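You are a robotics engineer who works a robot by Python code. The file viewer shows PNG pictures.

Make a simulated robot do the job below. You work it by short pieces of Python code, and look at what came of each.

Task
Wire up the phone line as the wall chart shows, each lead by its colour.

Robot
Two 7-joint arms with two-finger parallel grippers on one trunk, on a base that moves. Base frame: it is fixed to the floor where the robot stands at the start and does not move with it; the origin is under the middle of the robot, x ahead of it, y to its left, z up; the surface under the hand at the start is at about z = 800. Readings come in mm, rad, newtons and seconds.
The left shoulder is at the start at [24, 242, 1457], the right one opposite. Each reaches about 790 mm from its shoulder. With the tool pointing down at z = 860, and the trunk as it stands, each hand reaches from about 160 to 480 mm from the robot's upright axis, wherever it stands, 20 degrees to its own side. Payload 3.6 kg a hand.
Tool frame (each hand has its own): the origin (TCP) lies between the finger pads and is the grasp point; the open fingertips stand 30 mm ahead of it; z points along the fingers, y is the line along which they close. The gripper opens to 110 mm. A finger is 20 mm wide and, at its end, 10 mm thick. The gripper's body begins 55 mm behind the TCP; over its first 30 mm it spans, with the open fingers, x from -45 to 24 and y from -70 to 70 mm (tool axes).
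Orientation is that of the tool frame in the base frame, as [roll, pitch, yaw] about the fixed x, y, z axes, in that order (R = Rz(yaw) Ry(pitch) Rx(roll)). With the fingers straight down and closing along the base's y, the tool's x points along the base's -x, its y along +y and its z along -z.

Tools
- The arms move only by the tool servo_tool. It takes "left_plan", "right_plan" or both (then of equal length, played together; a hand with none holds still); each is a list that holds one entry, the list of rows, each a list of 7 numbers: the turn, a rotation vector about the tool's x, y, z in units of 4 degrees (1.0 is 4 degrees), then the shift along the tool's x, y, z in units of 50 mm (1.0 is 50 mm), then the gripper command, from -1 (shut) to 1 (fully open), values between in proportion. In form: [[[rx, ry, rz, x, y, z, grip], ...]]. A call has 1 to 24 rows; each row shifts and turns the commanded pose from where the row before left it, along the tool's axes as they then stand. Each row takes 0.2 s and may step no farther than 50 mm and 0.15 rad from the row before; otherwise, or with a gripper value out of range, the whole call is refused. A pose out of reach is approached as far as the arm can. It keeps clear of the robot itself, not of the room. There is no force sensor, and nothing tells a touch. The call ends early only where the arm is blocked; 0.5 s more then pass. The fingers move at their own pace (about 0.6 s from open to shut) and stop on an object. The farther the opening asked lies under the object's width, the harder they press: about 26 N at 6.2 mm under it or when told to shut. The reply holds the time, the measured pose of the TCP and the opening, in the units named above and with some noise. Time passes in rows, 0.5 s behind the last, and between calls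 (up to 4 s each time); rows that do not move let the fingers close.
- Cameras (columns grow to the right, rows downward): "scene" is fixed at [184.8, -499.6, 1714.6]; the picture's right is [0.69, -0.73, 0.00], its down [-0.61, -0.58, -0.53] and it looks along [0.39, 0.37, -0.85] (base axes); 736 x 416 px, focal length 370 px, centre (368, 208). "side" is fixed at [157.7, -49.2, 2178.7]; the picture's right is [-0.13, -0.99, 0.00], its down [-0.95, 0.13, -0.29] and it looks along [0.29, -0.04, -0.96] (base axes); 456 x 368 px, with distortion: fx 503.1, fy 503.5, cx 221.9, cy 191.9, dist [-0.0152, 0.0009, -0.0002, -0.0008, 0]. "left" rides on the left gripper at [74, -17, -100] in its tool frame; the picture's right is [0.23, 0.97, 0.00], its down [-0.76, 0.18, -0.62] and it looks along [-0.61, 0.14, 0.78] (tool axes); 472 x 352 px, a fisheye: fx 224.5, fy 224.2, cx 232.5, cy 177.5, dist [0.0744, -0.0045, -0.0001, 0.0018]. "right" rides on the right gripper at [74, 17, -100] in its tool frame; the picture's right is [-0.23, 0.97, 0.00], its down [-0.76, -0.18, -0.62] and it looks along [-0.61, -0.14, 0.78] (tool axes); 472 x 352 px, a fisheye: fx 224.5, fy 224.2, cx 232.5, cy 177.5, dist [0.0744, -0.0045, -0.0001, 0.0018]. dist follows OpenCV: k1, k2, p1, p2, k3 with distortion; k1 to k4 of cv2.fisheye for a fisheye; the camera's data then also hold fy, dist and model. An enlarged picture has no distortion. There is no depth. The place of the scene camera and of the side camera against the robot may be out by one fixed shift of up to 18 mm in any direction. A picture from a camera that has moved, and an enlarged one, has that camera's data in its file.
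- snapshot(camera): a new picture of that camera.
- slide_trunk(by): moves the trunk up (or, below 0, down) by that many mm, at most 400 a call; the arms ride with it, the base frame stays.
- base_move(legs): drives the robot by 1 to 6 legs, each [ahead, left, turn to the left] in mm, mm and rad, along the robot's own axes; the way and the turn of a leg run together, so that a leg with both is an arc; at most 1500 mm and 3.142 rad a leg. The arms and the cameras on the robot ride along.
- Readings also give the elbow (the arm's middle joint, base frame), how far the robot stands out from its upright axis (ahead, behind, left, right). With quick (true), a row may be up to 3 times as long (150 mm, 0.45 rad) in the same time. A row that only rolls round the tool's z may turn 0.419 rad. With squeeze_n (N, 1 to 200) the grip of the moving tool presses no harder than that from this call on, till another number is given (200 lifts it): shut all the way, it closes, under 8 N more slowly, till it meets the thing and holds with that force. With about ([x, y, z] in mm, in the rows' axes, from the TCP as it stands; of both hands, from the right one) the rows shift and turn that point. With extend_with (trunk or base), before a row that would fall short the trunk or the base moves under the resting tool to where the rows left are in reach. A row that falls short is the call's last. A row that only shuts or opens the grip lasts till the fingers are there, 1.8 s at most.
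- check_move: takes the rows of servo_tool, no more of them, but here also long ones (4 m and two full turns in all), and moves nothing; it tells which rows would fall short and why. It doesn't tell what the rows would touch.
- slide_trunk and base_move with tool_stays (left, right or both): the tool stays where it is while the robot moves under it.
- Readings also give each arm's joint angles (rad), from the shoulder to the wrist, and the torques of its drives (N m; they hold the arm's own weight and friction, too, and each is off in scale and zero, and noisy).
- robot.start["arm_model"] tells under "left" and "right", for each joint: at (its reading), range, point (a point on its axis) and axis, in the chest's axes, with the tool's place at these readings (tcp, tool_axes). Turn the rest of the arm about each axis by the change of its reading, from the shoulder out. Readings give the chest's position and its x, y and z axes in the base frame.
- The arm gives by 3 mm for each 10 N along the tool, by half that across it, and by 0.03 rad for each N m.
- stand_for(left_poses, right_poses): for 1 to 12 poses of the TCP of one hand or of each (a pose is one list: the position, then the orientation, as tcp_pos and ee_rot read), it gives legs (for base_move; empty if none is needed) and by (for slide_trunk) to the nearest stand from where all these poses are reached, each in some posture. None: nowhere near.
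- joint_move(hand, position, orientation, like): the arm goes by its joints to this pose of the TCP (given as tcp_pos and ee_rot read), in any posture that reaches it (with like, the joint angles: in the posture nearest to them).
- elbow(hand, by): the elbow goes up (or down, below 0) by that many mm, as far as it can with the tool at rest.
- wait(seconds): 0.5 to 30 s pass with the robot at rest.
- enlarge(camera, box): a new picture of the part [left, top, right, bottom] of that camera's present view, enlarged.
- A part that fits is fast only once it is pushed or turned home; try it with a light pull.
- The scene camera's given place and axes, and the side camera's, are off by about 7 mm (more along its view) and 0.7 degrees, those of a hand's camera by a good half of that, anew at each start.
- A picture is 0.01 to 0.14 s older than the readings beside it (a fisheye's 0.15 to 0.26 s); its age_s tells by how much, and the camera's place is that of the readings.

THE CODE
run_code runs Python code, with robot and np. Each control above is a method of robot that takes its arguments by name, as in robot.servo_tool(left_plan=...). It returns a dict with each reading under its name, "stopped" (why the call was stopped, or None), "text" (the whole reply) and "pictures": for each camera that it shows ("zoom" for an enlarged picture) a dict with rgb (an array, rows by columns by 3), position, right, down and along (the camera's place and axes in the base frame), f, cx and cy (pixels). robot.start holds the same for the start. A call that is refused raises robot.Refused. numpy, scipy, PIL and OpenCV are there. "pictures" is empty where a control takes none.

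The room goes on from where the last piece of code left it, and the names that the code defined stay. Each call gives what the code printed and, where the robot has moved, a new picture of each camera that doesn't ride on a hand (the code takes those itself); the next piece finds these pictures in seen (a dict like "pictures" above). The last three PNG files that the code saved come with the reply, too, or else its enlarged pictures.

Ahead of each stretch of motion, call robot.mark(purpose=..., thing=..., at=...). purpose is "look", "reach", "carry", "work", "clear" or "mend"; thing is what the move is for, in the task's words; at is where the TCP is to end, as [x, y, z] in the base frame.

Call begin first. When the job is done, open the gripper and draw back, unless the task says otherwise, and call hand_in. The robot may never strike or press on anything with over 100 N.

Request:
begin()

```text
The code runs in /workdir/runs/start0.
clock: 0.0
left_tcp_pos: [346.4, 33.5, 1142.7]
left_ee_rot: [-3.142, 0.001, 3.141]
left_opening: 109.9
left_joint angles: [0.951, 0.309, -1.278, 1.871, 1.822, -2.257, 2.22]
left_joint torques: [13.13, -2.95, 5.16, 2.4, -0.17, -0.27, 0.01]
left_elbow: [275.5, 308.1, 1282.0]
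right_tcp_pos: [420.1, -384.8, 1176.3]
right_ee_rot: [-3.142, 0.0, 3.141]
right_opening: 109.9
right_joint angles: [0.976, 1.133, -1.073, 1.751, 1.923, -1.888, 1.161]
right_joint torques: [10.81, 5.36, 5.11, 1.38, -0.06, 0.23, 0.08]
right_elbow: [158.7, -514.0, 1376.0]
trunk travel left (down, up): [-570.0, 193.0]
robot x, y, heading: [-0.7, 3.3, -0.004]
stands out: [476.0, 270.0, 371.0, 586.0]
chest position: [5.4, -0.2, 1457.1]
chest axes: [[0.9999, 0.0, -0.0115], [0.0, 1.0, 0.0002], [0.0115, -0.0002, 0.9999]]
at 0 s; pictures: scene, side
```

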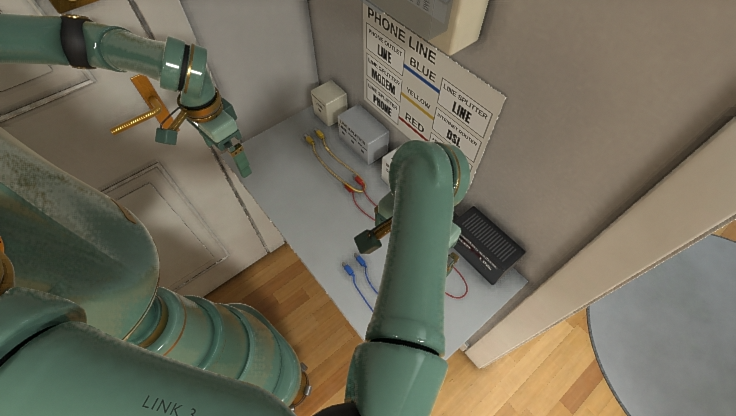

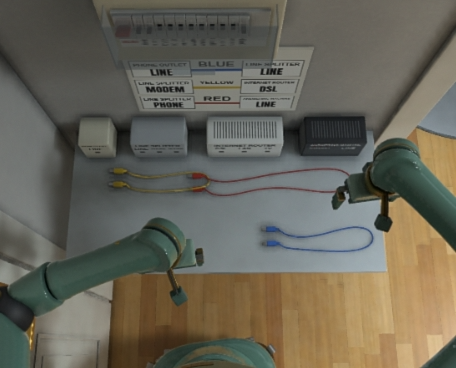

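```python
import numpy as np, cv2
from PIL import Image
print(robot.start.keys())
print(robot.start['text'] if 'text' in robot.start else '')
r=robot.enlarge(camera='side', box=[110,40,330,125]); Image.fromarray(r['pictures']['zoom']['rgb']).save('a.png')
print(r['pictures']['zoom']['rgb'].shape)
r=robot.enlarge(camera='side', box=[70,105,230,205]); Image.fromarray(r['pictures']['zoom']['rgb']).save('b.png')
r=robot.enlarge(camera='side', box=[220,105,390,260]); Image.fromarray(r['pictures']['zoom']['rgb']).save('c.png')
print({k:v for k,v in r['pictures']['zoom'].items() if k!='rgb'})
print(robot.start['arm_model'])
```

```text
dict_keys(['stopped', 'text', 'clock', 'left_tcp_pos', 'left_ee_rot', 'left_opening', 'left_joint angles', 'left_joint torques', 'left_elbow', 'right_tcp_pos', 'right_ee_rot', 'right_opening', 'right_joint angles', 'right_joint torques', 'right_elbow', 'trunk travel left (down, up)', 'robot x, y, heading', 'stands out', 'chest position', 'chest axes', 'pictures', 'arm_model'])
clock: 0.0
left_tcp_pos: [346.4, 33.5, 1142.7]
left_ee_rot: [-3.142, 0.001, 3.141]
left_opening: 109.9
left_joint angles: [0.951, 0.309, -1.278, 1.871, 1.822, -2.257, 2.22]
left_joint torques: [13.13, -2.95, 5.16, 2.4, -0.17, -0.27, 0.01]
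left_elbow: [275.5, 308.1, 1282.0]
right_tcp_pos: [420.1, -384.8, 1176.3]
right_ee_rot: [-3.142, 0.0, 3.141]
right_opening: 109.9
right_joint angles: [0.976, 1.133, -1.073, 1.751, 1.923, -1.888, 1.161]
right_joint torques: [10.81, 5.36, 5.11, 1.38, -0.06, 0.23, 0.08]
right_elbow: [158.7, -514.0, 1376.0]
trunk travel left (down, up): [-570.0, 193.0]
robot x, y, heading: [-0.7, 3.3, -0.004]
stands out: [476.0, 270.0, 371.0, 586.0]
chest position: [5.4, -0.2, 1457.1]
chest axes: [[0.9999, 0.0, -0.0115], [0.0, 1.0, 0.0002], [0.0115, -0.0002, 0.9999]]
(373, 456, 3)
{'position': array([ 157.7,  -49.2, 2178.7]), 'right': array([-0.1329, -0.9911,  0.    ]), 'down': array([-0.9477,  0.1271, -0.2928]), 'along': array([ 0.2902, -0.0389, -0.9562]), 'f': 1206.9, 'cx': 28.0, 'cy': 208.6, 'age_s': 0.021}
{'left': {'at': [0.95086, 0.30857, -1.27828, 1.87134, 1.82177, -2.25741, 2.22023], 'range': [[-1.15192, 2.96706], [-0.40143, 2.56563], [-2.56563, 2.56563], [0.03491, 2.51327], [-2.86234, 2.86234], [-2.86234, 2.86234], [-3.00197, 3.00197]], 'point': [[19.5, 173.9, 0.2], [19.5, 241.9, 0.2], [92.1, 270.4, -51.6], [273.3, 310.1, -170.5], [312.8, 222.0, -164.4], [343.4, 33.8, -120.0], [344.0, 33.8, -175.0]], 'axis': [[0.0, -1.0, 0.0002], [0.5807, 0.0001, 0.8141], [-0.7757, -0.3035, 0.5533], [-0.4847, -0.2749, -0.8303], [-0.1564, 0.9613, -0.227], [-0.6959, 0.5233, 0.4919], [-0.012, -0.0001, 0.9999]], 'slides': [False, False, False, False, False, False, False], 'tcp': [345.7, 33.8, -310.0], 'tool_axes': [[-0.9999, -0.0005, -0.012], [-0.0006, 1.0, 0.0001], [0.012, 0.0001, -0.9999]]}, 'right': {'at': [0.97546, 1.1322, -1.07285, 1.75039, 1.92265, -1.8881, 1.16117], 'range': [[-1.15192, 2.96706], [-0.40143, 2.56563], [-2.56563, 2.56563], [0.03491, 2.51327], [-2.86234, 2.86234], [-2.86234, 2.86234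], [-3.00197, 3.00197]], 'point': [[19.5, -173.4, 0.3], [19.5, -241.5, 0.3], [52.4, -326.2, -22.0], [156.2, -513.1, -75.4], [249.4, -488.4, -83.1], [415.6, -384.8, -84.5], [416.2, -384.8, -139.5]], 'axis': [[0.0, -1.0, 0.0002], [-0.5604, -0.0001, -0.8282], [0.3518, -0.9053, -0.2379], [0.1342, -0.2027, 0.97], [0.8487, 0.5288, -0.0069], [0.8003, -0.3449, -0.4905], [0.0117, -0.0011, -0.9999]], 'slides': [False, False, False, False, False, False, False], 'tcp': [417.8, -385.0, -274.5], 'tool_axes': [[-0.9999, -0.0006, -0.0117], [-0.0006, 1.0, -0.0011], [0.0117, -0.0011, -0.9999]]}}
at 0 s; pictures: a.png, b.png, c.png
```

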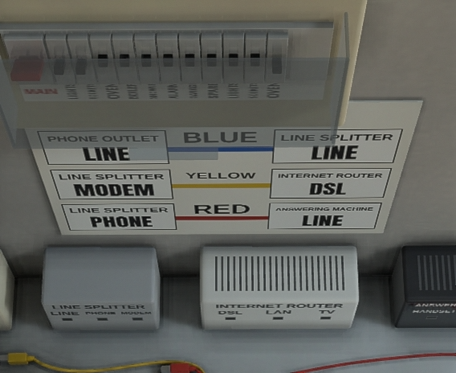

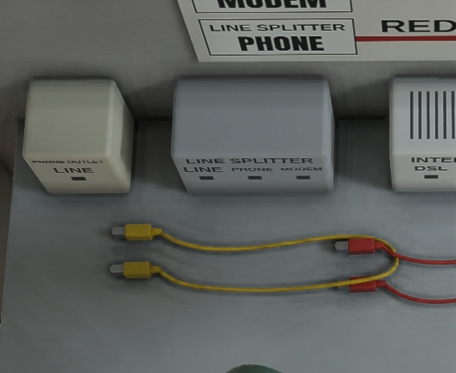

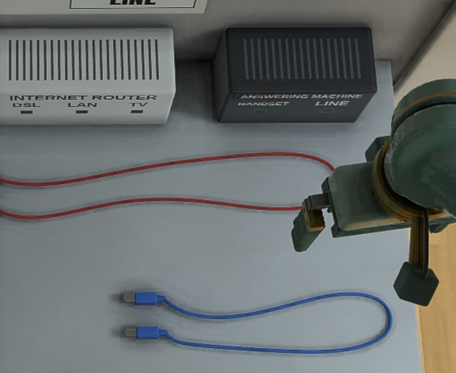

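```python
def save(p,n,s=1):
    im=Image.fromarray(p['rgb'])
    if s!=1: im=im.resize((int(im.width*s),int(im.height*s)),Image.LANCZOS)
    im.save(n)
def info(p): return {k:v for k,v in p.items() if k!='rgb'}
L0=robot.snapshot(camera='left')['pictures']['left']; R0=robot.snapshot(camera='right')['pictures']['right']
save(L0,'a.png',2); save(R0,'b.png',2)
print(info(L0)); print(info(R0))
r=robot.enlarge(camera='scene', box=[290,70,410,220]); save(r['pictures']['zoom'],'c.png',2); print(r['pictures']['zoom']['rgb'].shape)
for k,p in robot.start['pictures'].items(): print(k,info(p))
```

```text
{'position': array([ 274.4,   16.7, 1242.5]), 'right': array([-2.276e-01,  9.737e-01, -8.000e-04]), 'down': array([0.7616, 0.1786, 0.6229]), 'along': array([ 0.6067,  0.1412, -0.7822]), 'f': 224.5, 'cx': 232.5, 'cy': 177.5, 'fy': 224.2, 'dist': array([ 0.0744, -0.0045, -0.0001,  0.0018]), 'model': 'fisheye', 'age_s': 0.226}
{'position': array([ 346.7, -368.9, 1276.1]), 'right': array([ 2.278e-01,  9.737e-01, -1.000e-04]), 'down': array([ 0.7617, -0.1782,  0.623 ]), 'along': array([ 0.6065, -0.1419, -0.7823]), 'f': 224.5, 'cx': 232.5, 'cy': 177.5, 'fy': 224.2, 'dist': array([ 0.0744, -0.0045, -0.0001,  0.0018]), 'model': 'fisheye', 'age_s': 0.223}
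(416, 736, 3)
scene {'position': array([ 184.8, -499.6, 1714.6]), 'right': array([ 0.6887, -0.7251,  0.    ]), 'down': array([-0.6137, -0.5829, -0.5325]), 'along': array([ 0.3861,  0.3667, -0.8464]), 'f': 370.5, 'cx': 368.0, 'cy': 208.0, 'age_s': 0.045}
right {'position': array([ 346.7, -368.9, 1276.1]), 'right': array([ 2.278e-01,  9.737e-01, -1.000e-04]), 'down': array([ 0.7617, -0.1782,  0.623 ]), 'along': array([ 0.6065, -0.1419, -0.7823]), 'f': 224.5, 'cx': 232.5, 'cy': 177.5, 'fy': 224.2, 'dist': array([ 0.0744, -0.0045, -0.0001,  0.0018]), 'model': 'fisheye', 'age_s': 0.223}
left {'position': array([ 274.4,   16.7, 1242.5]), 'right': array([-2.276e-01,  9.737e-01, -8.000e-04]), 'down': array([0.7616, 0.1786, 0.6229]), 'along': array([ 0.6067,  0.1412, -0.7822]), 'f': 224.5, 'cx': 232.5, 'cy': 177.5, 'fy': 224.2, 'dist': array([ 0.0744, -0.0045, -0.0001,  0.0018]), 'model': 'fisheye', 'age_s': 0.226}
side {'position': array([ 157.7,  -49.2, 2178.7]), 'right': array([-0.1329, -0.9911,  0.    ]), 'down': array([-0.9477,  0.1271, -0.2928]), 'along': array([ 0.2902, -0.0389, -0.9562]), 'f': 503.1, 'cx': 221.9, 'cy': 191.9, 'fy': 503.5, 'dist': array([-0.0152,  0.0009, -0.0002, -0.0008,  0.    ]), 'model': 'radial', 'age_s': 0.021}
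at 0 s; pictures: a.png, b.png, c.png
```

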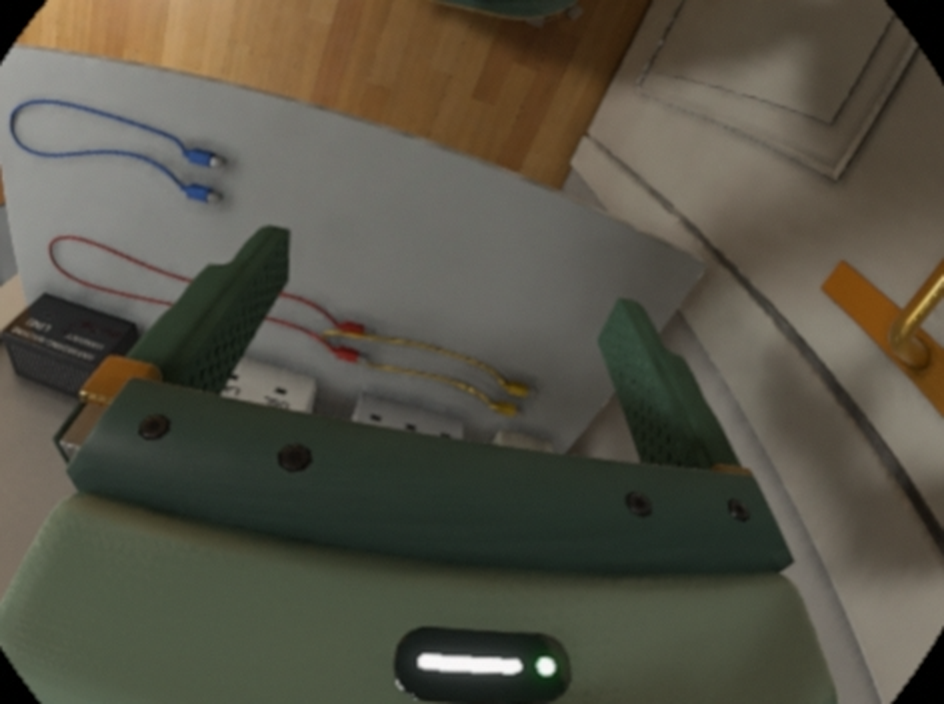

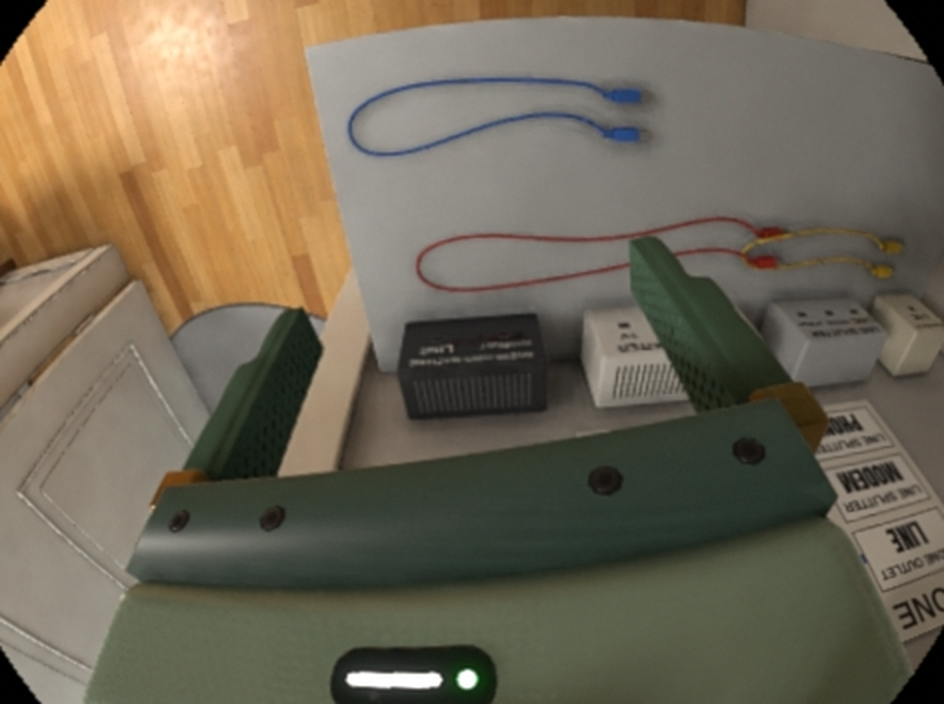

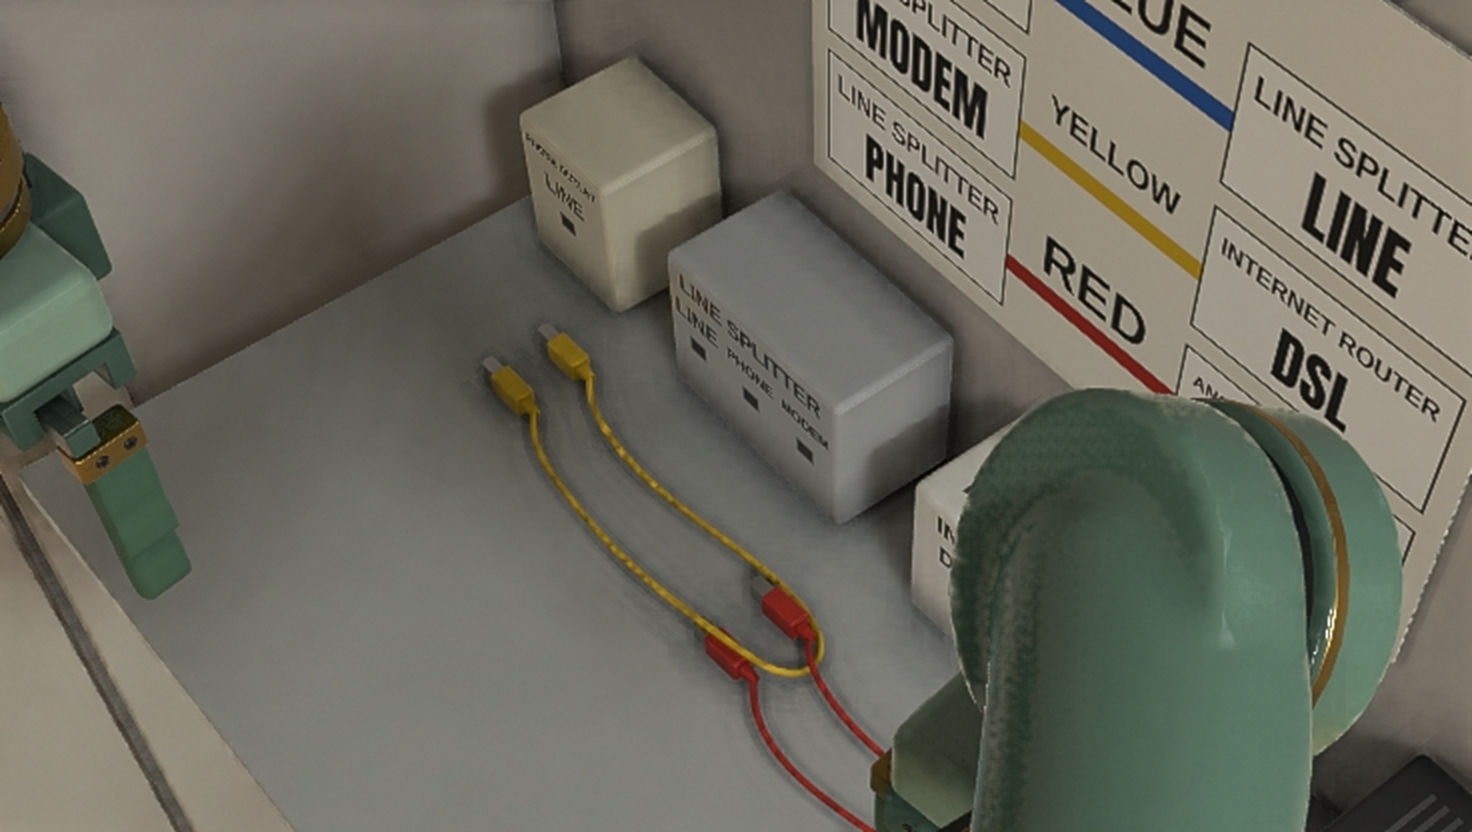

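```python
def zoom(cam,box,n=None,s=2):
    p=robot.enlarge(camera=cam,box=[int(b) for b in box])['pictures']['zoom']
    if n: save(p,n,s)
    return p
Z={}
Z['s1']=zoom('side',[95,135,171,197],'a.png')
Z['c1']=zoom('scene',[295,95,360,165],'b.png')
Z['c2']=zoom('scene',[335,115,395,205],'c.png')
for k in Z: print(k,Z[k]['rgb'].shape,info(Z[k]))
```

```text
s1 (373, 456, 3) {'position': array([ 157.7,  -49.2, 2178.7]), 'right': array([-0.1329, -0.9911,  0.    ]), 'down': array([-0.9477,  0.1271, -0.2928]), 'along': array([ 0.2902, -0.0389, -0.9562]), 'f': 3016.6, 'cx': 760.9, 'cy': 341.4, 'age_s': 0.021}
c1 (416, 736, 3) {'position': array([ 184.8, -499.6, 1714.6]), 'right': array([ 0.6887, -0.7251,  0.    ]), 'down': array([-0.6137, -0.5829, -0.5325]), 'along': array([ 0.3861,  0.3667, -0.8464]), 'f': 2201.8, 'cx': 608.7, 'cy': 671.5, 'age_s': 0.045}
c2 (416, 736, 3) {'position': array([ 184.8, -499.6, 1714.6]), 'right': array([ 0.6887, -0.7251,  0.    ]), 'down': array([-0.6137, -0.5829, -0.5325]), 'along': array([ 0.3861,  0.3667, -0.8464]), 'f': 1712.5, 'cx': 381.9, 'cy': 429.9, 'age_s': 0.045}
at 0 s; pictures: a.png, b.png, c.png
```

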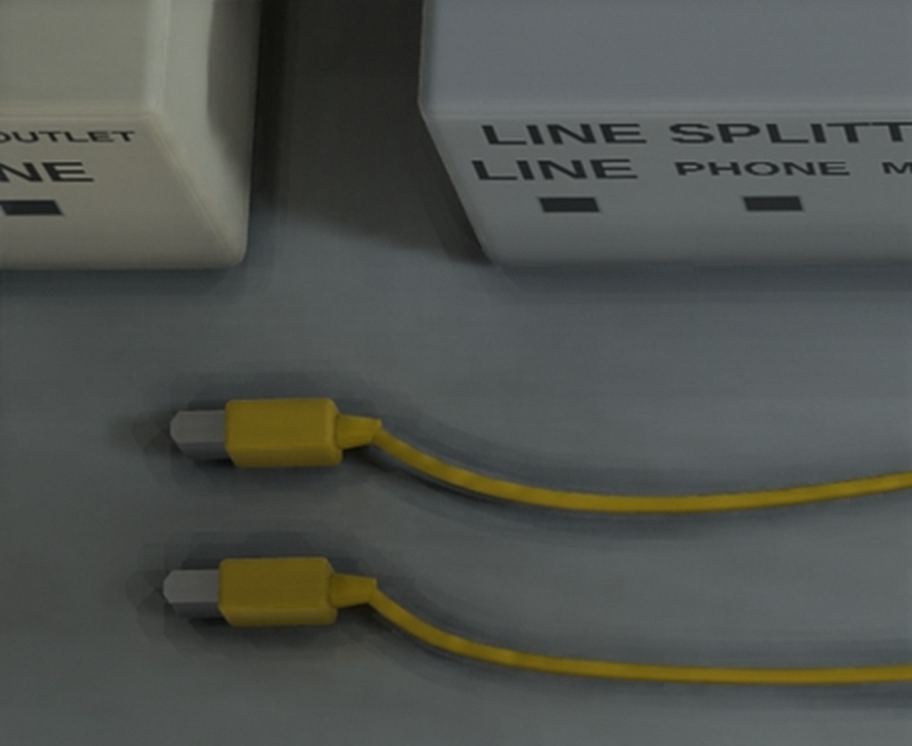

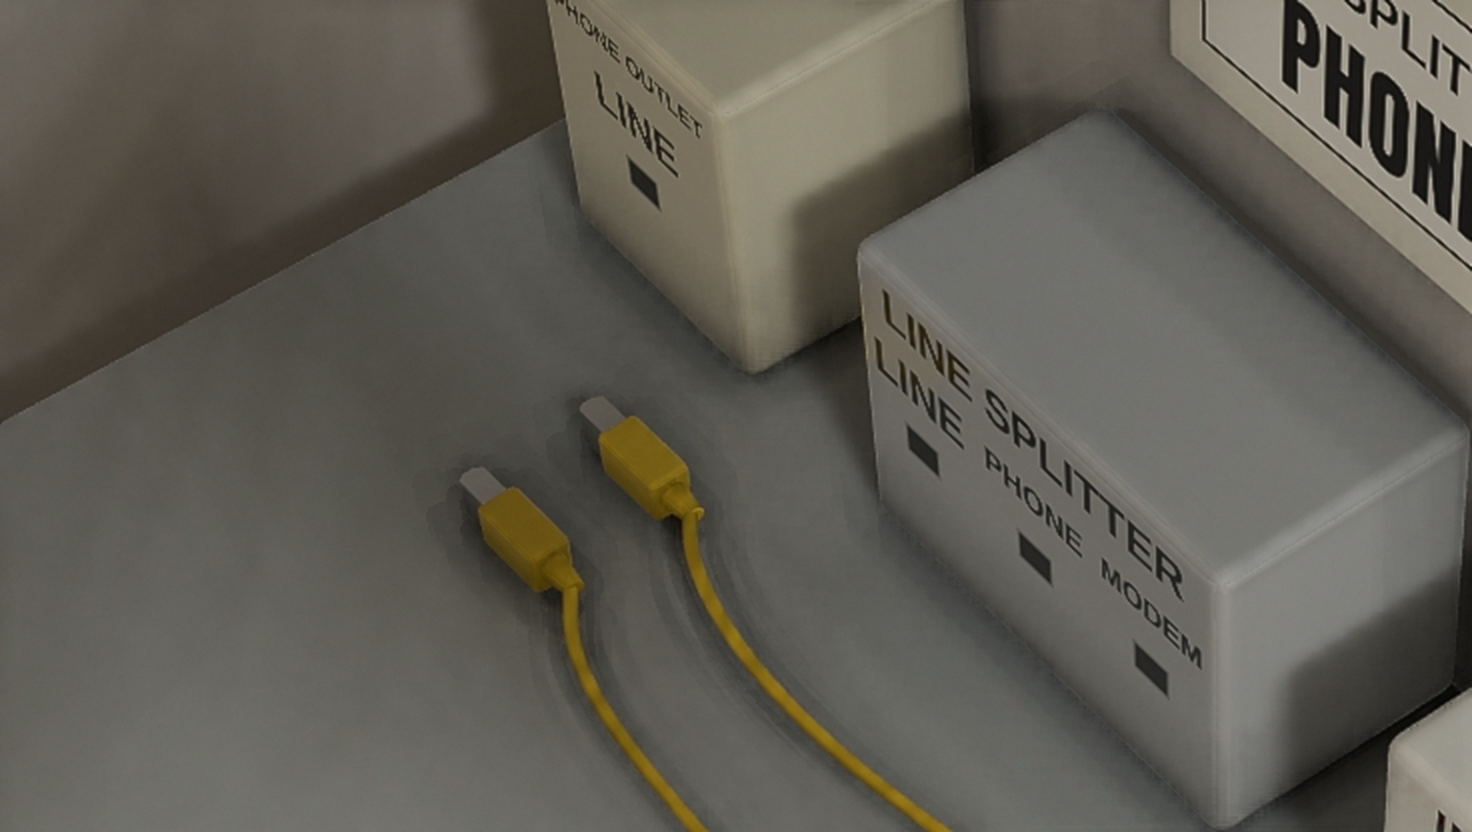

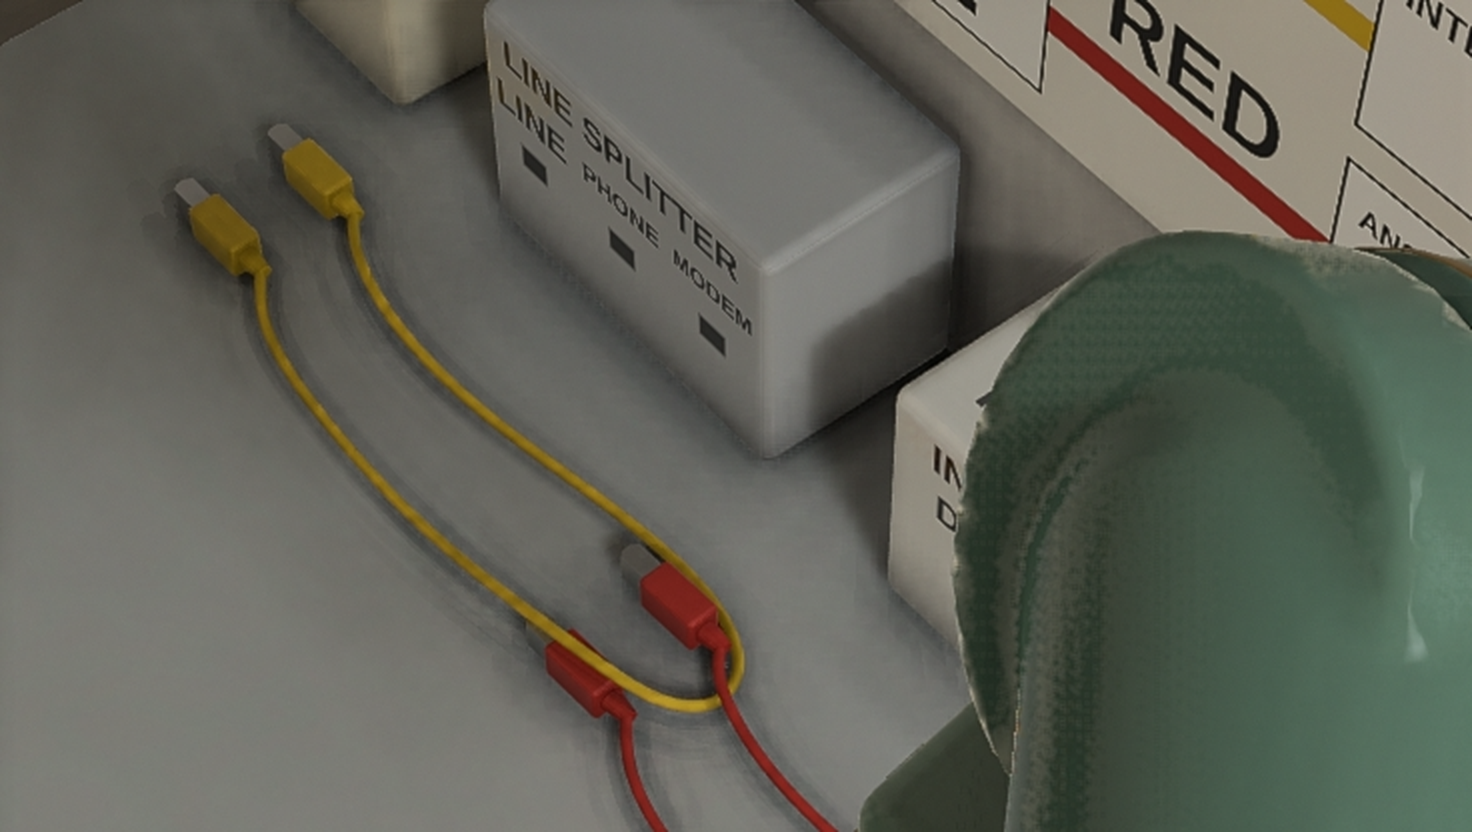

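```python
Z['s2']=zoom('side',[160,135,236,197],'a.png')
Z['s3']=zoom('side',[300,115,376,177],'b.png')
Z['s4']=zoom('side',[250,205,326,267],'c.png')
for k in Z: print(k,Z[k]['rgb'].shape,info(Z[k]))
```

```text
s1 (373, 456, 3) {'position': array([ 157.7,  -49.2, 2178.7]), 'right': array([-0.1329, -0.9911,  0.    ]), 'down': array([-0.9477,  0.1271, -0.2928]), 'along': array([ 0.2902, -0.0389, -0.9562]), 'f': 3016.6, 'cx': 760.9, 'cy': 341.4, 'age_s': 0.021}
c1 (416, 736, 3) {'position': array([ 184.8, -499.6, 1714.6]), 'right': array([ 0.6887, -0.7251,  0.    ]), 'down': array([-0.6137, -0.5829, -0.5325]), 'along': array([ 0.3861,  0.3667, -0.8464]), 'f': 2201.8, 'cx': 608.7, 'cy': 671.5, 'age_s': 0.045}
c2 (416, 736, 3) {'position': array([ 184.8, -499.6, 1714.6]), 'right': array([ 0.6887, -0.7251,  0.    ]), 'down': array([-0.6137, -0.5829, -0.5325]), 'along': array([ 0.3861,  0.3667, -0.8464]), 'f': 1712.5, 'cx': 381.9, 'cy': 429.9, 'age_s': 0.045}
s2 (373, 456, 3) {'position': array([ 157.7,  -49.2, 2178.7]), 'right': array([-0.1329, -0.9911,  0.    ]), 'down': array([-0.9477,  0.1271, -0.2928]), 'along': array([ 0.2902, -0.0389, -0.9562]), 'f': 3016.6, 'cx': 371.1, 'cy': 341.4, 'age_s': 0.021}
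s3 (373, 456, 3) {'position': array([ 157.7,  -49.2, 2178.7]), 'right': array([-0.1329, -0.9911,  0.    ]), 'down': array([-0.9477,  0.1271, -0.2928]), 'along': array([ 0.2902, -0.0389, -0.9562]), 'f': 3006.7, 'cx': -467.1, 'cy': 460.6, 'age_s': 0.021}
s4 (373, 456, 3) {'position': array([ 157.7,  -49.2, 2178.7]), 'right': array([-0.1329, -0.9911,  0.    ]), 'down': array([-0.9477,  0.1271, -0.2928]), 'along': array([ 0.2902, -0.0389, -0.9562]), 'f': 3013.3, 'cx': -168.4, 'cy': -77.9, 'age_s': 0.021}
at 0 s; pictures: a.png, b.png, c.png
```

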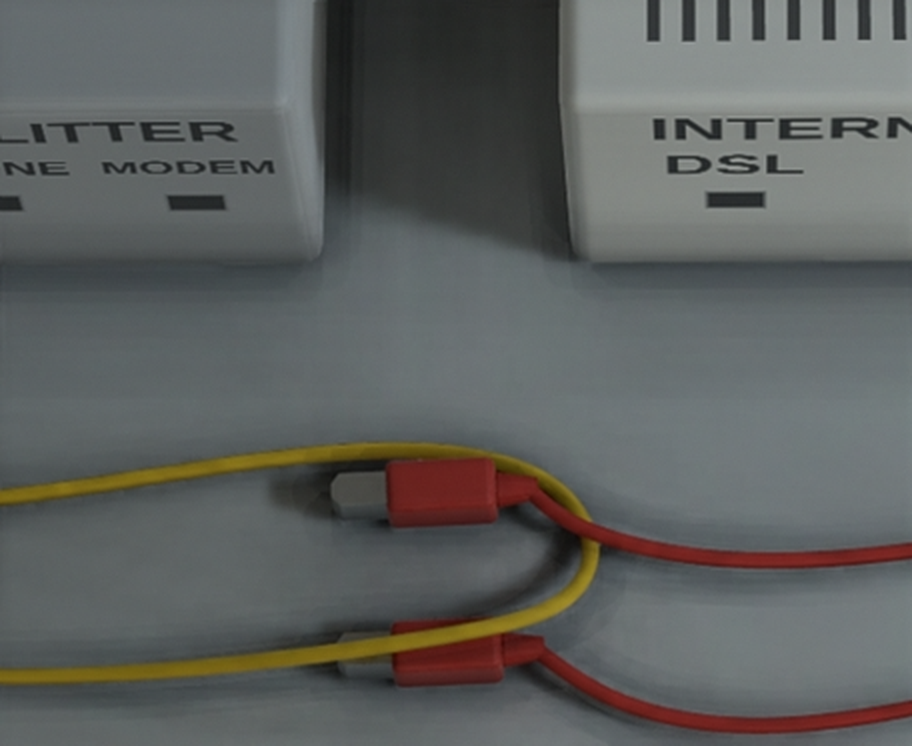

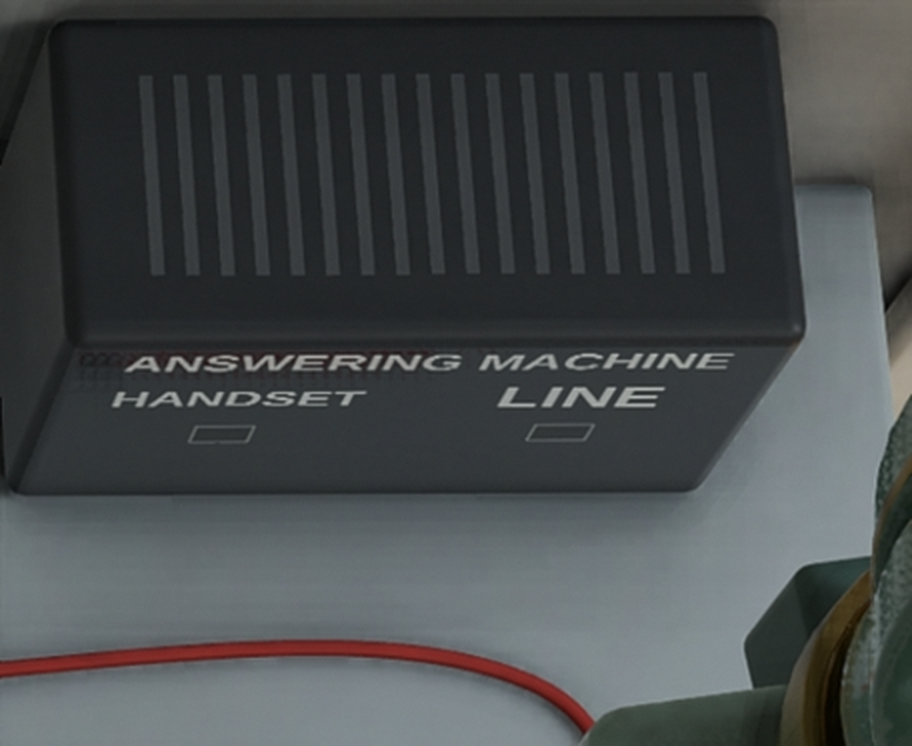

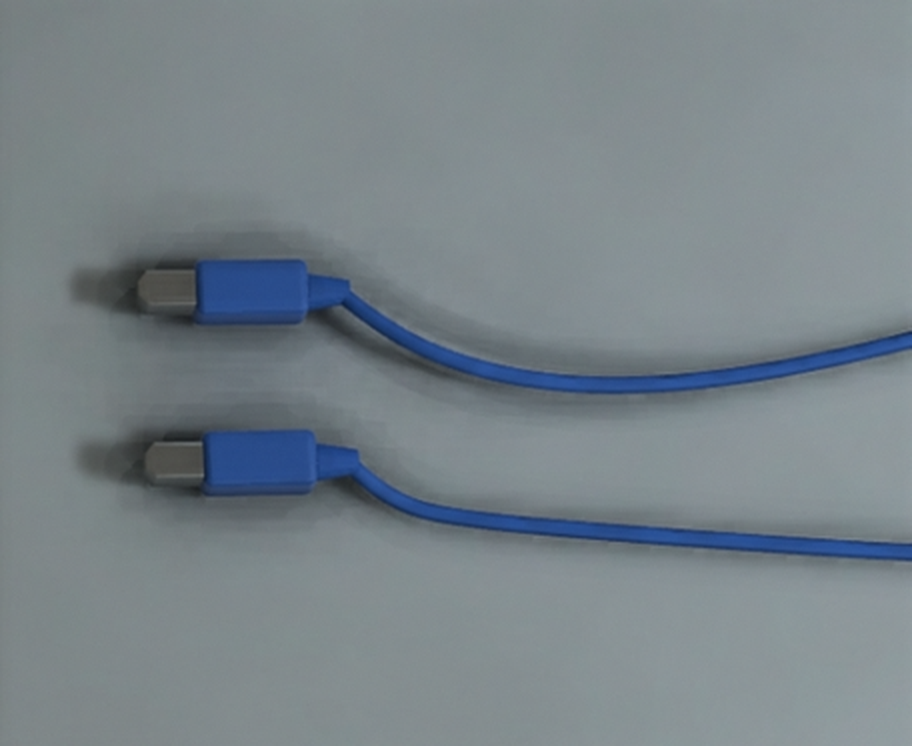

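```python
Z['r1']=zoom('right',[360,95,470,175],'a.png')
Z['r2']=zoom('right',[195,130,335,215],'b.png')
Z['l1']=zoom('left',[140,145,280,230],'c.png')
for k in ['r1','r2','l1']: print(k,Z[k]['rgb'].shape,info(Z[k]))
```

```text
r1 (472, 472, 3) {'position': array([ 346.7, -368.9, 1276.1]), 'right': array([ 2.278e-01,  9.737e-01, -1.000e-04]), 'down': array([ 0.7617, -0.1782,  0.623 ]), 'along': array([ 0.6065, -0.1419, -0.7823]), 'f': 478.1, 'cx': -296.9, 'cy': 372.5, 'age_s': 0.223}
r2 (472, 472, 3) {'position': array([ 346.7, -368.9, 1276.1]), 'right': array([ 2.278e-01,  9.737e-01, -1.000e-04]), 'down': array([ 0.7617, -0.1782,  0.623 ]), 'along': array([ 0.6065, -0.1419, -0.7823]), 'f': 716.2, 'cx': 121.6, 'cy': 253.3, 'age_s': 0.223}
l1 (472, 472, 3) {'position': array([ 274.4,   16.7, 1242.5]), 'right': array([-2.276e-01,  9.737e-01, -8.000e-04]), 'down': array([0.7616, 0.1786, 0.6229]), 'along': array([ 0.6067,  0.1412, -0.7822]), 'f': 720.3, 'cx': 315.4, 'cy': 201.1, 'age_s': 0.226}
at 0 s; pictures: a.png, b.png, c.png
```

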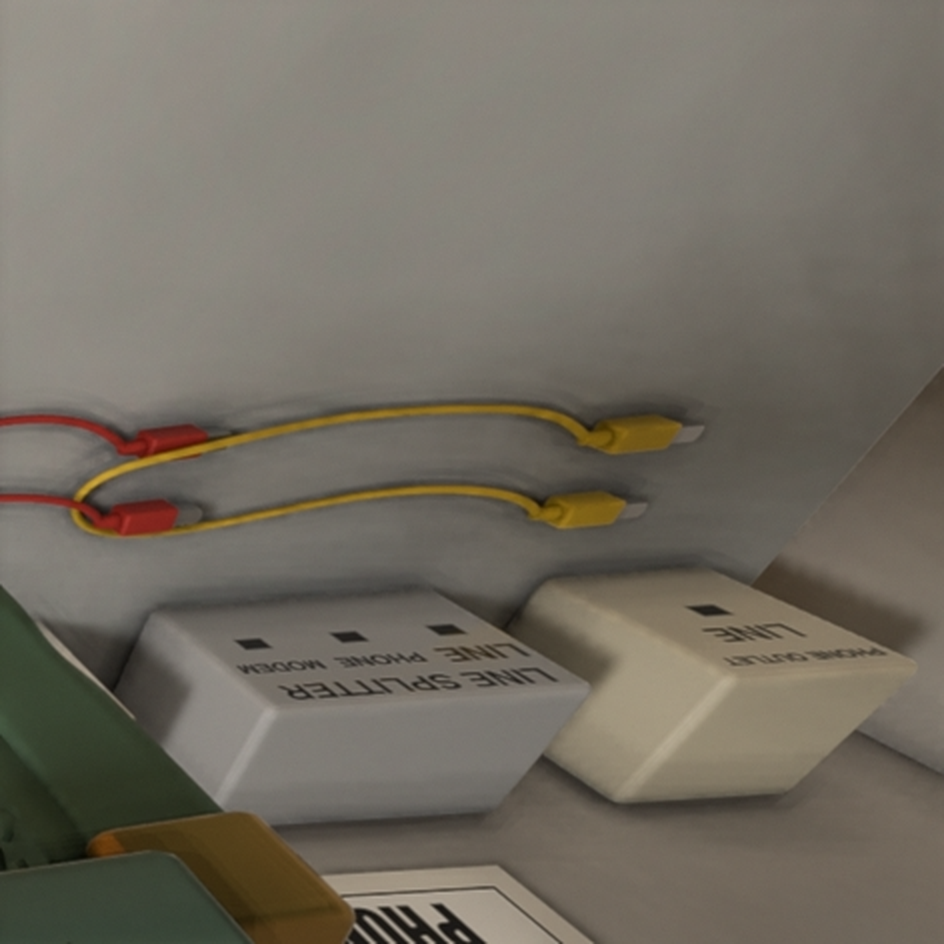

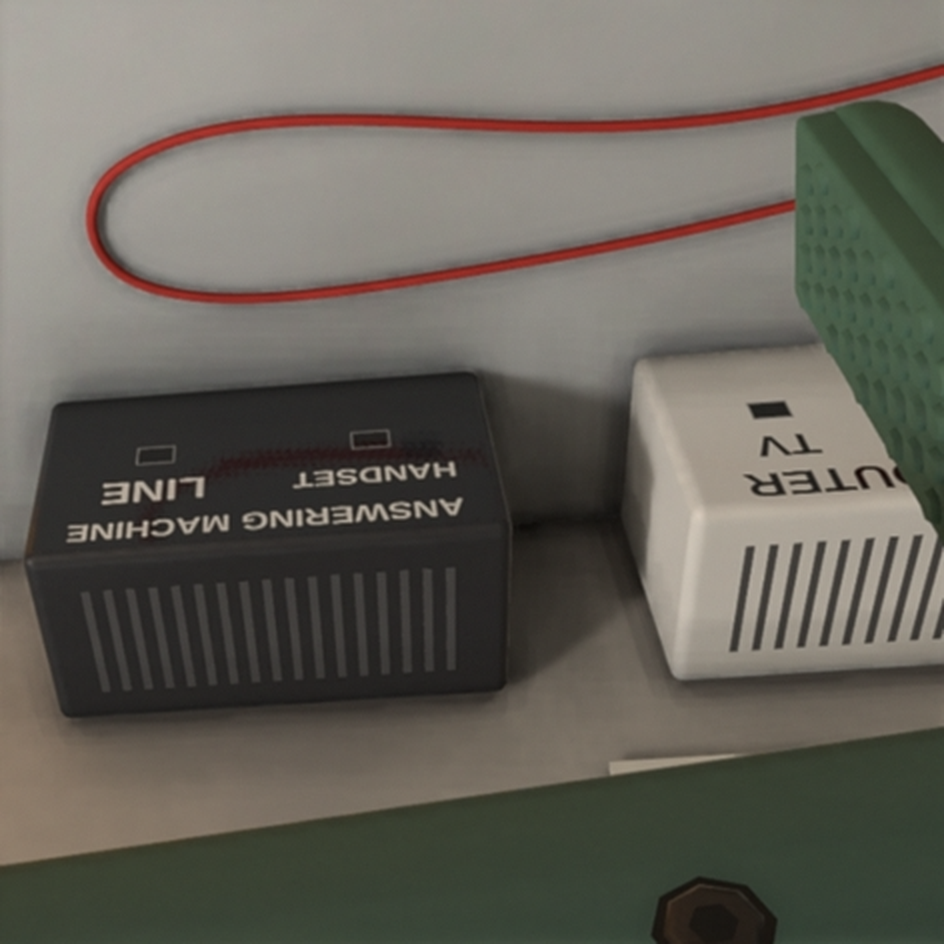

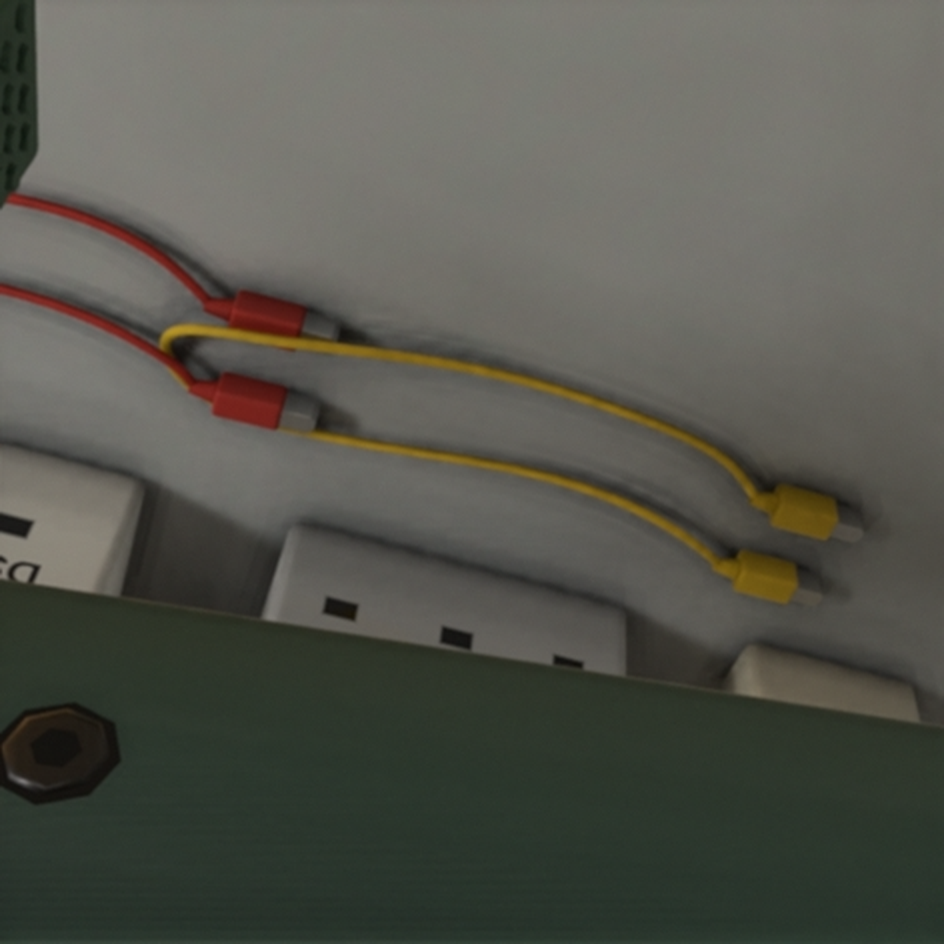

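```python
from scipy.spatial.transform import Rotation as Rot
from scipy.optimize import least_squares
def ray(p,u,v):
    x=(u-p['cx'])/p['f']; y=(v-p['cy'])/p.get('fy',p['f'])
    if p.get('model')=='fisheye':
        q=cv2.fisheye.undistortPoints(np.array([[[x,y]]],float),np.eye(3),np.array(p['dist'],float))[0,0]; x,y=q
    elif p.get('model')=='radial':
        q=cv2.undistortPoints(np.array([[[x,y]]],float),np.eye(3),np.array(p['dist'],float))[0,0]; x,y=q
    d=p['right']*x+p['down']*y+p['along']
    return np.array(p['position'],float), d/np.linalg.norm(d)
def tri(rays):
    A=np.zeros((3,3));b=np.zeros(3)
    for o,d in rays:
        M=np.eye(3)-np.outer(d,d);A+=M;b+=M@o
    X=np.linalg.solve(A,b)
    return X,[round(float(np.linalg.norm(np.cross(X-o,d))),1) for o,d in rays]
def onz(p,u,v,z):
    o,d=ray(p,u,v); return o+d*(z-o[2])/d[2]
obs={'O':{'s1':(31,207),'c1':(644,183),'r1':(710,610)},
'SL':{'s1':(569,204),'c1':(923,450),'r1':(448,629)},
'SP':{'s1':(774,203),'c1':(1036,558),'r1':(349,636),'l1':(457,637)},
'SM':{'s2':(197,202),'c1':(1151,669),'r1':(251,644),'l1':(340,608)},
'AH':{'s3':(222,434),'r2':(370,439)},'AL':{'s3':(560,432),'r2':(155,455)},
'Yf':{'s1':(283,432),'c1':(645,467),'r1':(589,510),'l1':(765,577)},
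'Yn':{'s1':(277,591),'c1':(525,539),'r1':(644,434),'l1':(805,513)},
'Rf':{'s2':(442,492),'c2':(679,604),'r1':(145,517),'l1':(249,401)},
'Rn':{'s2':(448,652),'c2':(581,675),'r1':(173,440),'l1':(267,317)}}
np.set_printoptions(precision=2,suppress=True,linewidth=150)
for k,o in obs.items():
    X,e=tri([ray(Z[c],u/2,v/2) for c,(u,v) in o.items()]); print(k,X,e)
    h=[c for c in o if c[0] in 'lr']
    if len(h)==2: print('   hands',tri([ray(Z[c],o[c][0]/2,o[c][1]/2) for c in h]))
Z['r3']=zoom('right',[285,25,345,85],'a.png')
Z['l2']=zoom('left',[70,60,130,120],'b.png')
Z['c3']=zoom('scene',[330,240,400,310],'c.png')
```

```text
O [732.86 229.46 857.33] [10.9, 13.2, 12.9]
SL [715.14 103.19 858.77] [10.0, 12.9, 12.4]
SP [705.9   51.83 860.74] [8.6, 14.9, 11.6, 6.7]
   hands (array([715.35,  47.73, 849.87]), [2.4, 2.4])
SM [699.37   4.69 861.19] [8.3, 14.8, 12.2, 6.1]
   hands (array([709.64,   0.11, 849.4 ]), [2.3, 2.3])
AH [ 639.05 -389.21  870.44] [4.0, 4.0]
AL [ 624.12 -463.08  879.65] [2.1, 2.1]
Yf [679.28 175.15 825.51] [10.4, 14.5, 11.0, 8.5]
   hands (array([686.85, 170.72, 817.06]), [3.2, 3.2])
Yn [640.01 179.79 825.78] [10.6, 13.8, 10.9, 7.9]
   hands (array([647.47, 175.82, 817.49]), [3.1, 3.1])
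Rf [632.33 -42.71 827.7 ] [8.4, 13.3, 11.6, 4.6]
   hands (array([641.53, -47.  , 815.02]), [2.4, 2.4])
Rn [592.51 -39.06 827.12] [7.9, 12.8, 11.4, 4.4]
   hands (array([600.77, -43.24, 814.84]), [2.4, 2.4])
at 0 s; pictures: a.png, b.png, c.png
```

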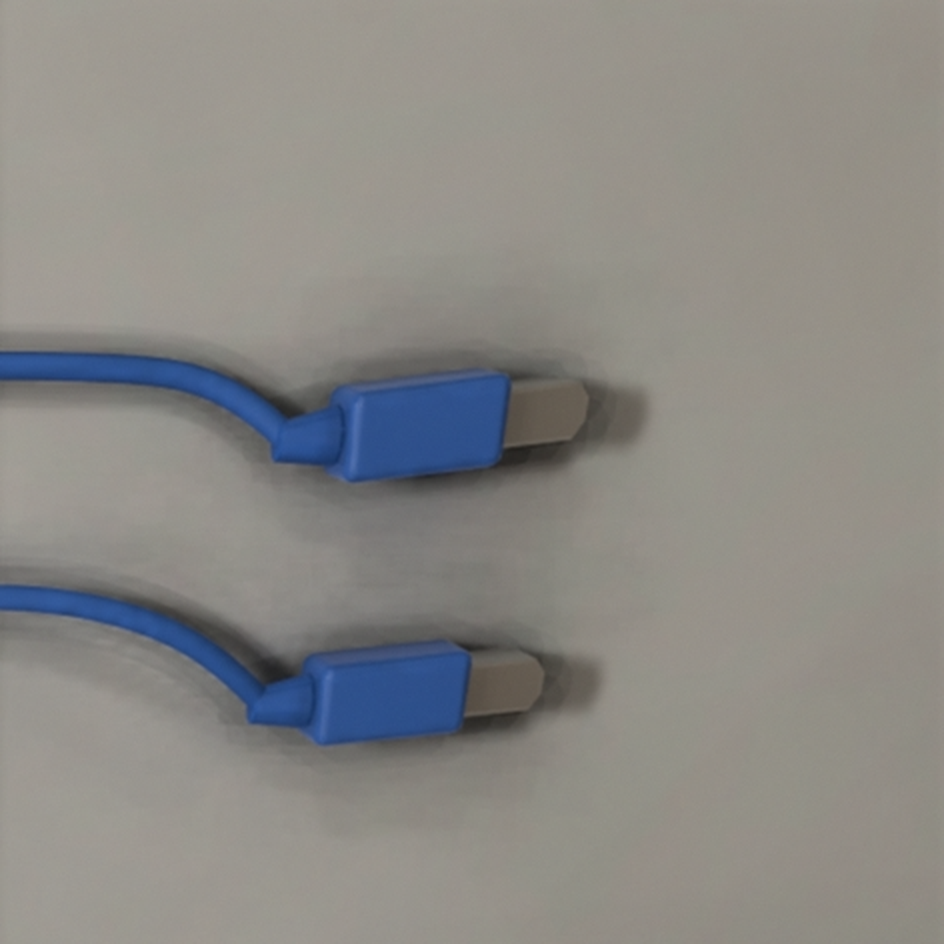

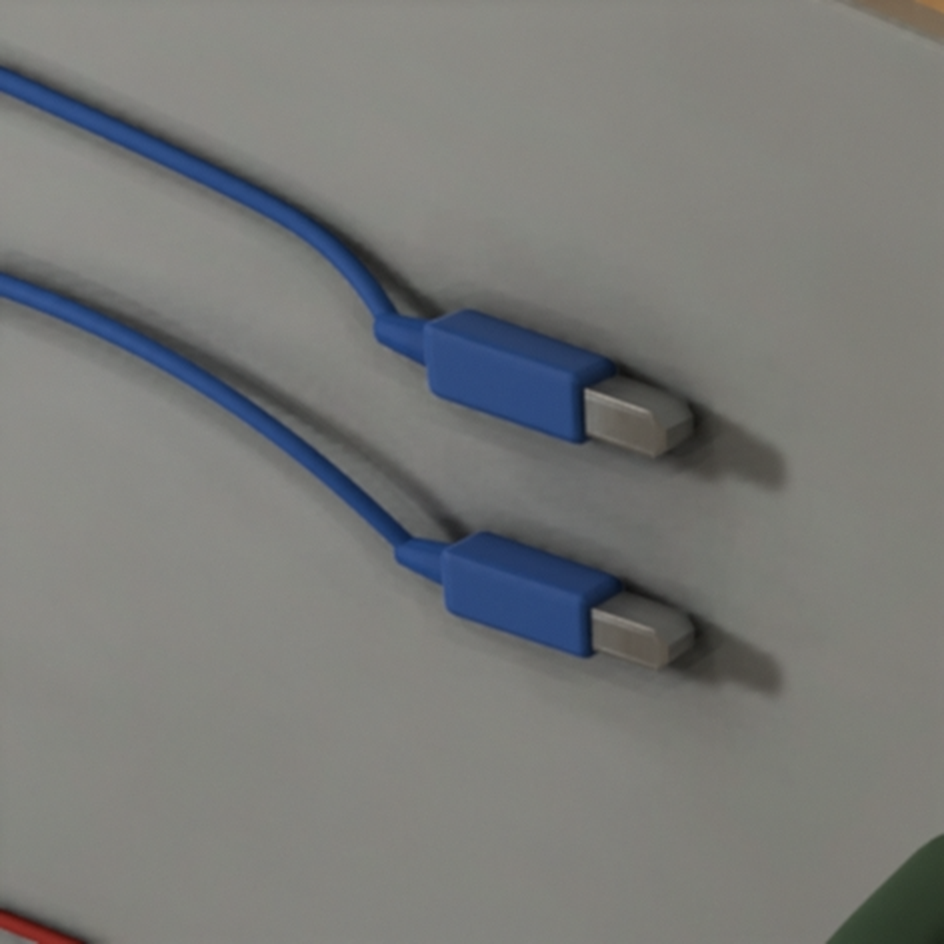

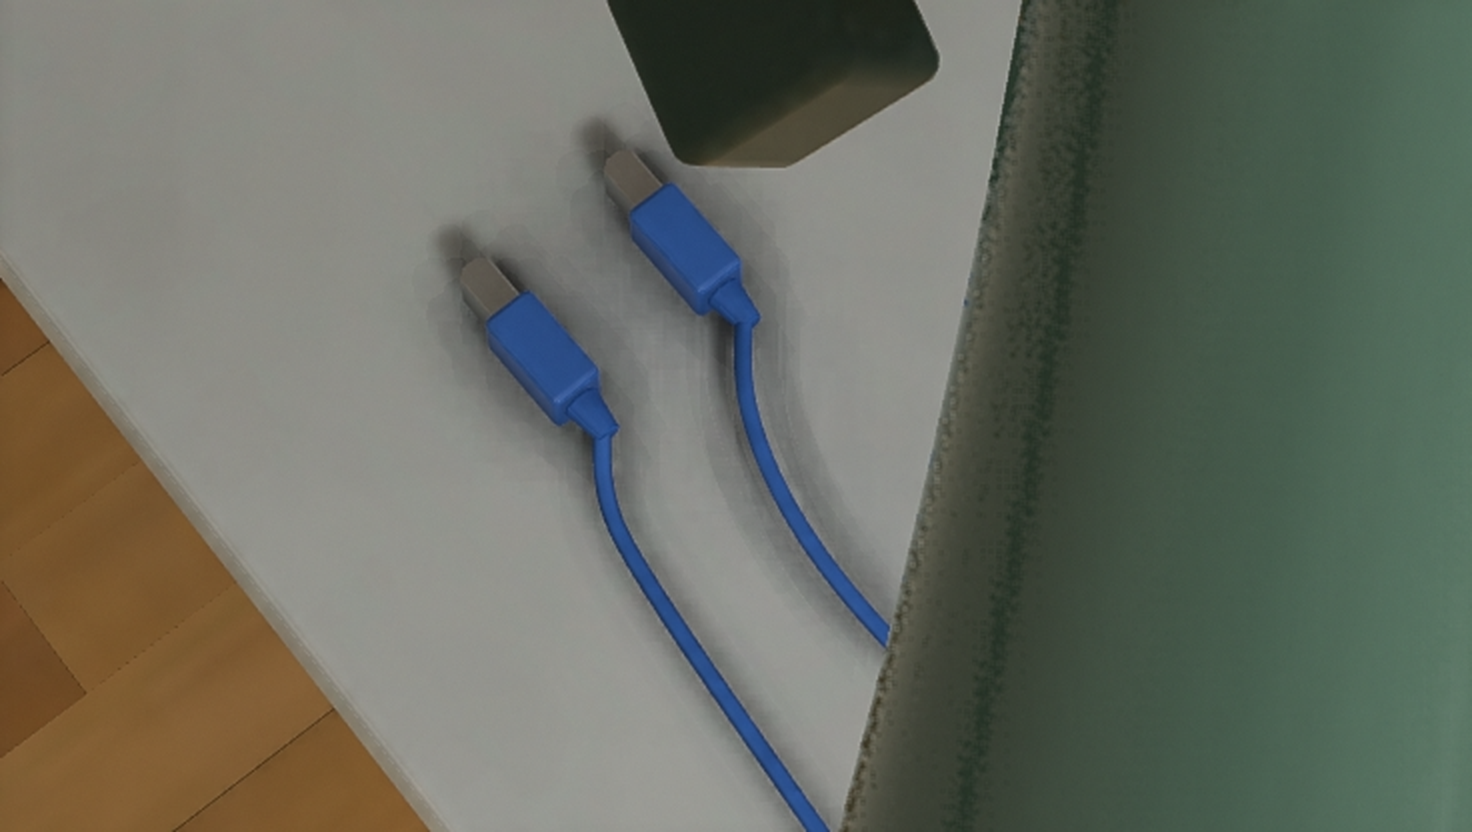

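```python
S0=robot.start['pictures']['side']; C0=robot.start['pictures']['scene']
save(S0,'a.png',3); save(C0,'b.png',2)
Z['c4']=zoom('scene',[340,0,530,180],'c.png')
print(info(Z['c4']))
```

```text
{'position': array([ 184.8, -499.6, 1714.6]), 'right': array([ 0.69, -0.73,  0.  ]), 'down': array([-0.61, -0.58, -0.53]), 'along': array([ 0.39,  0.37, -0.85]), 'f': 856.2, 'cx': 213.2, 'cy': 480.7, 'age_s': 0.045}
at 0 s; pictures: a.png, b.png, c.png
```

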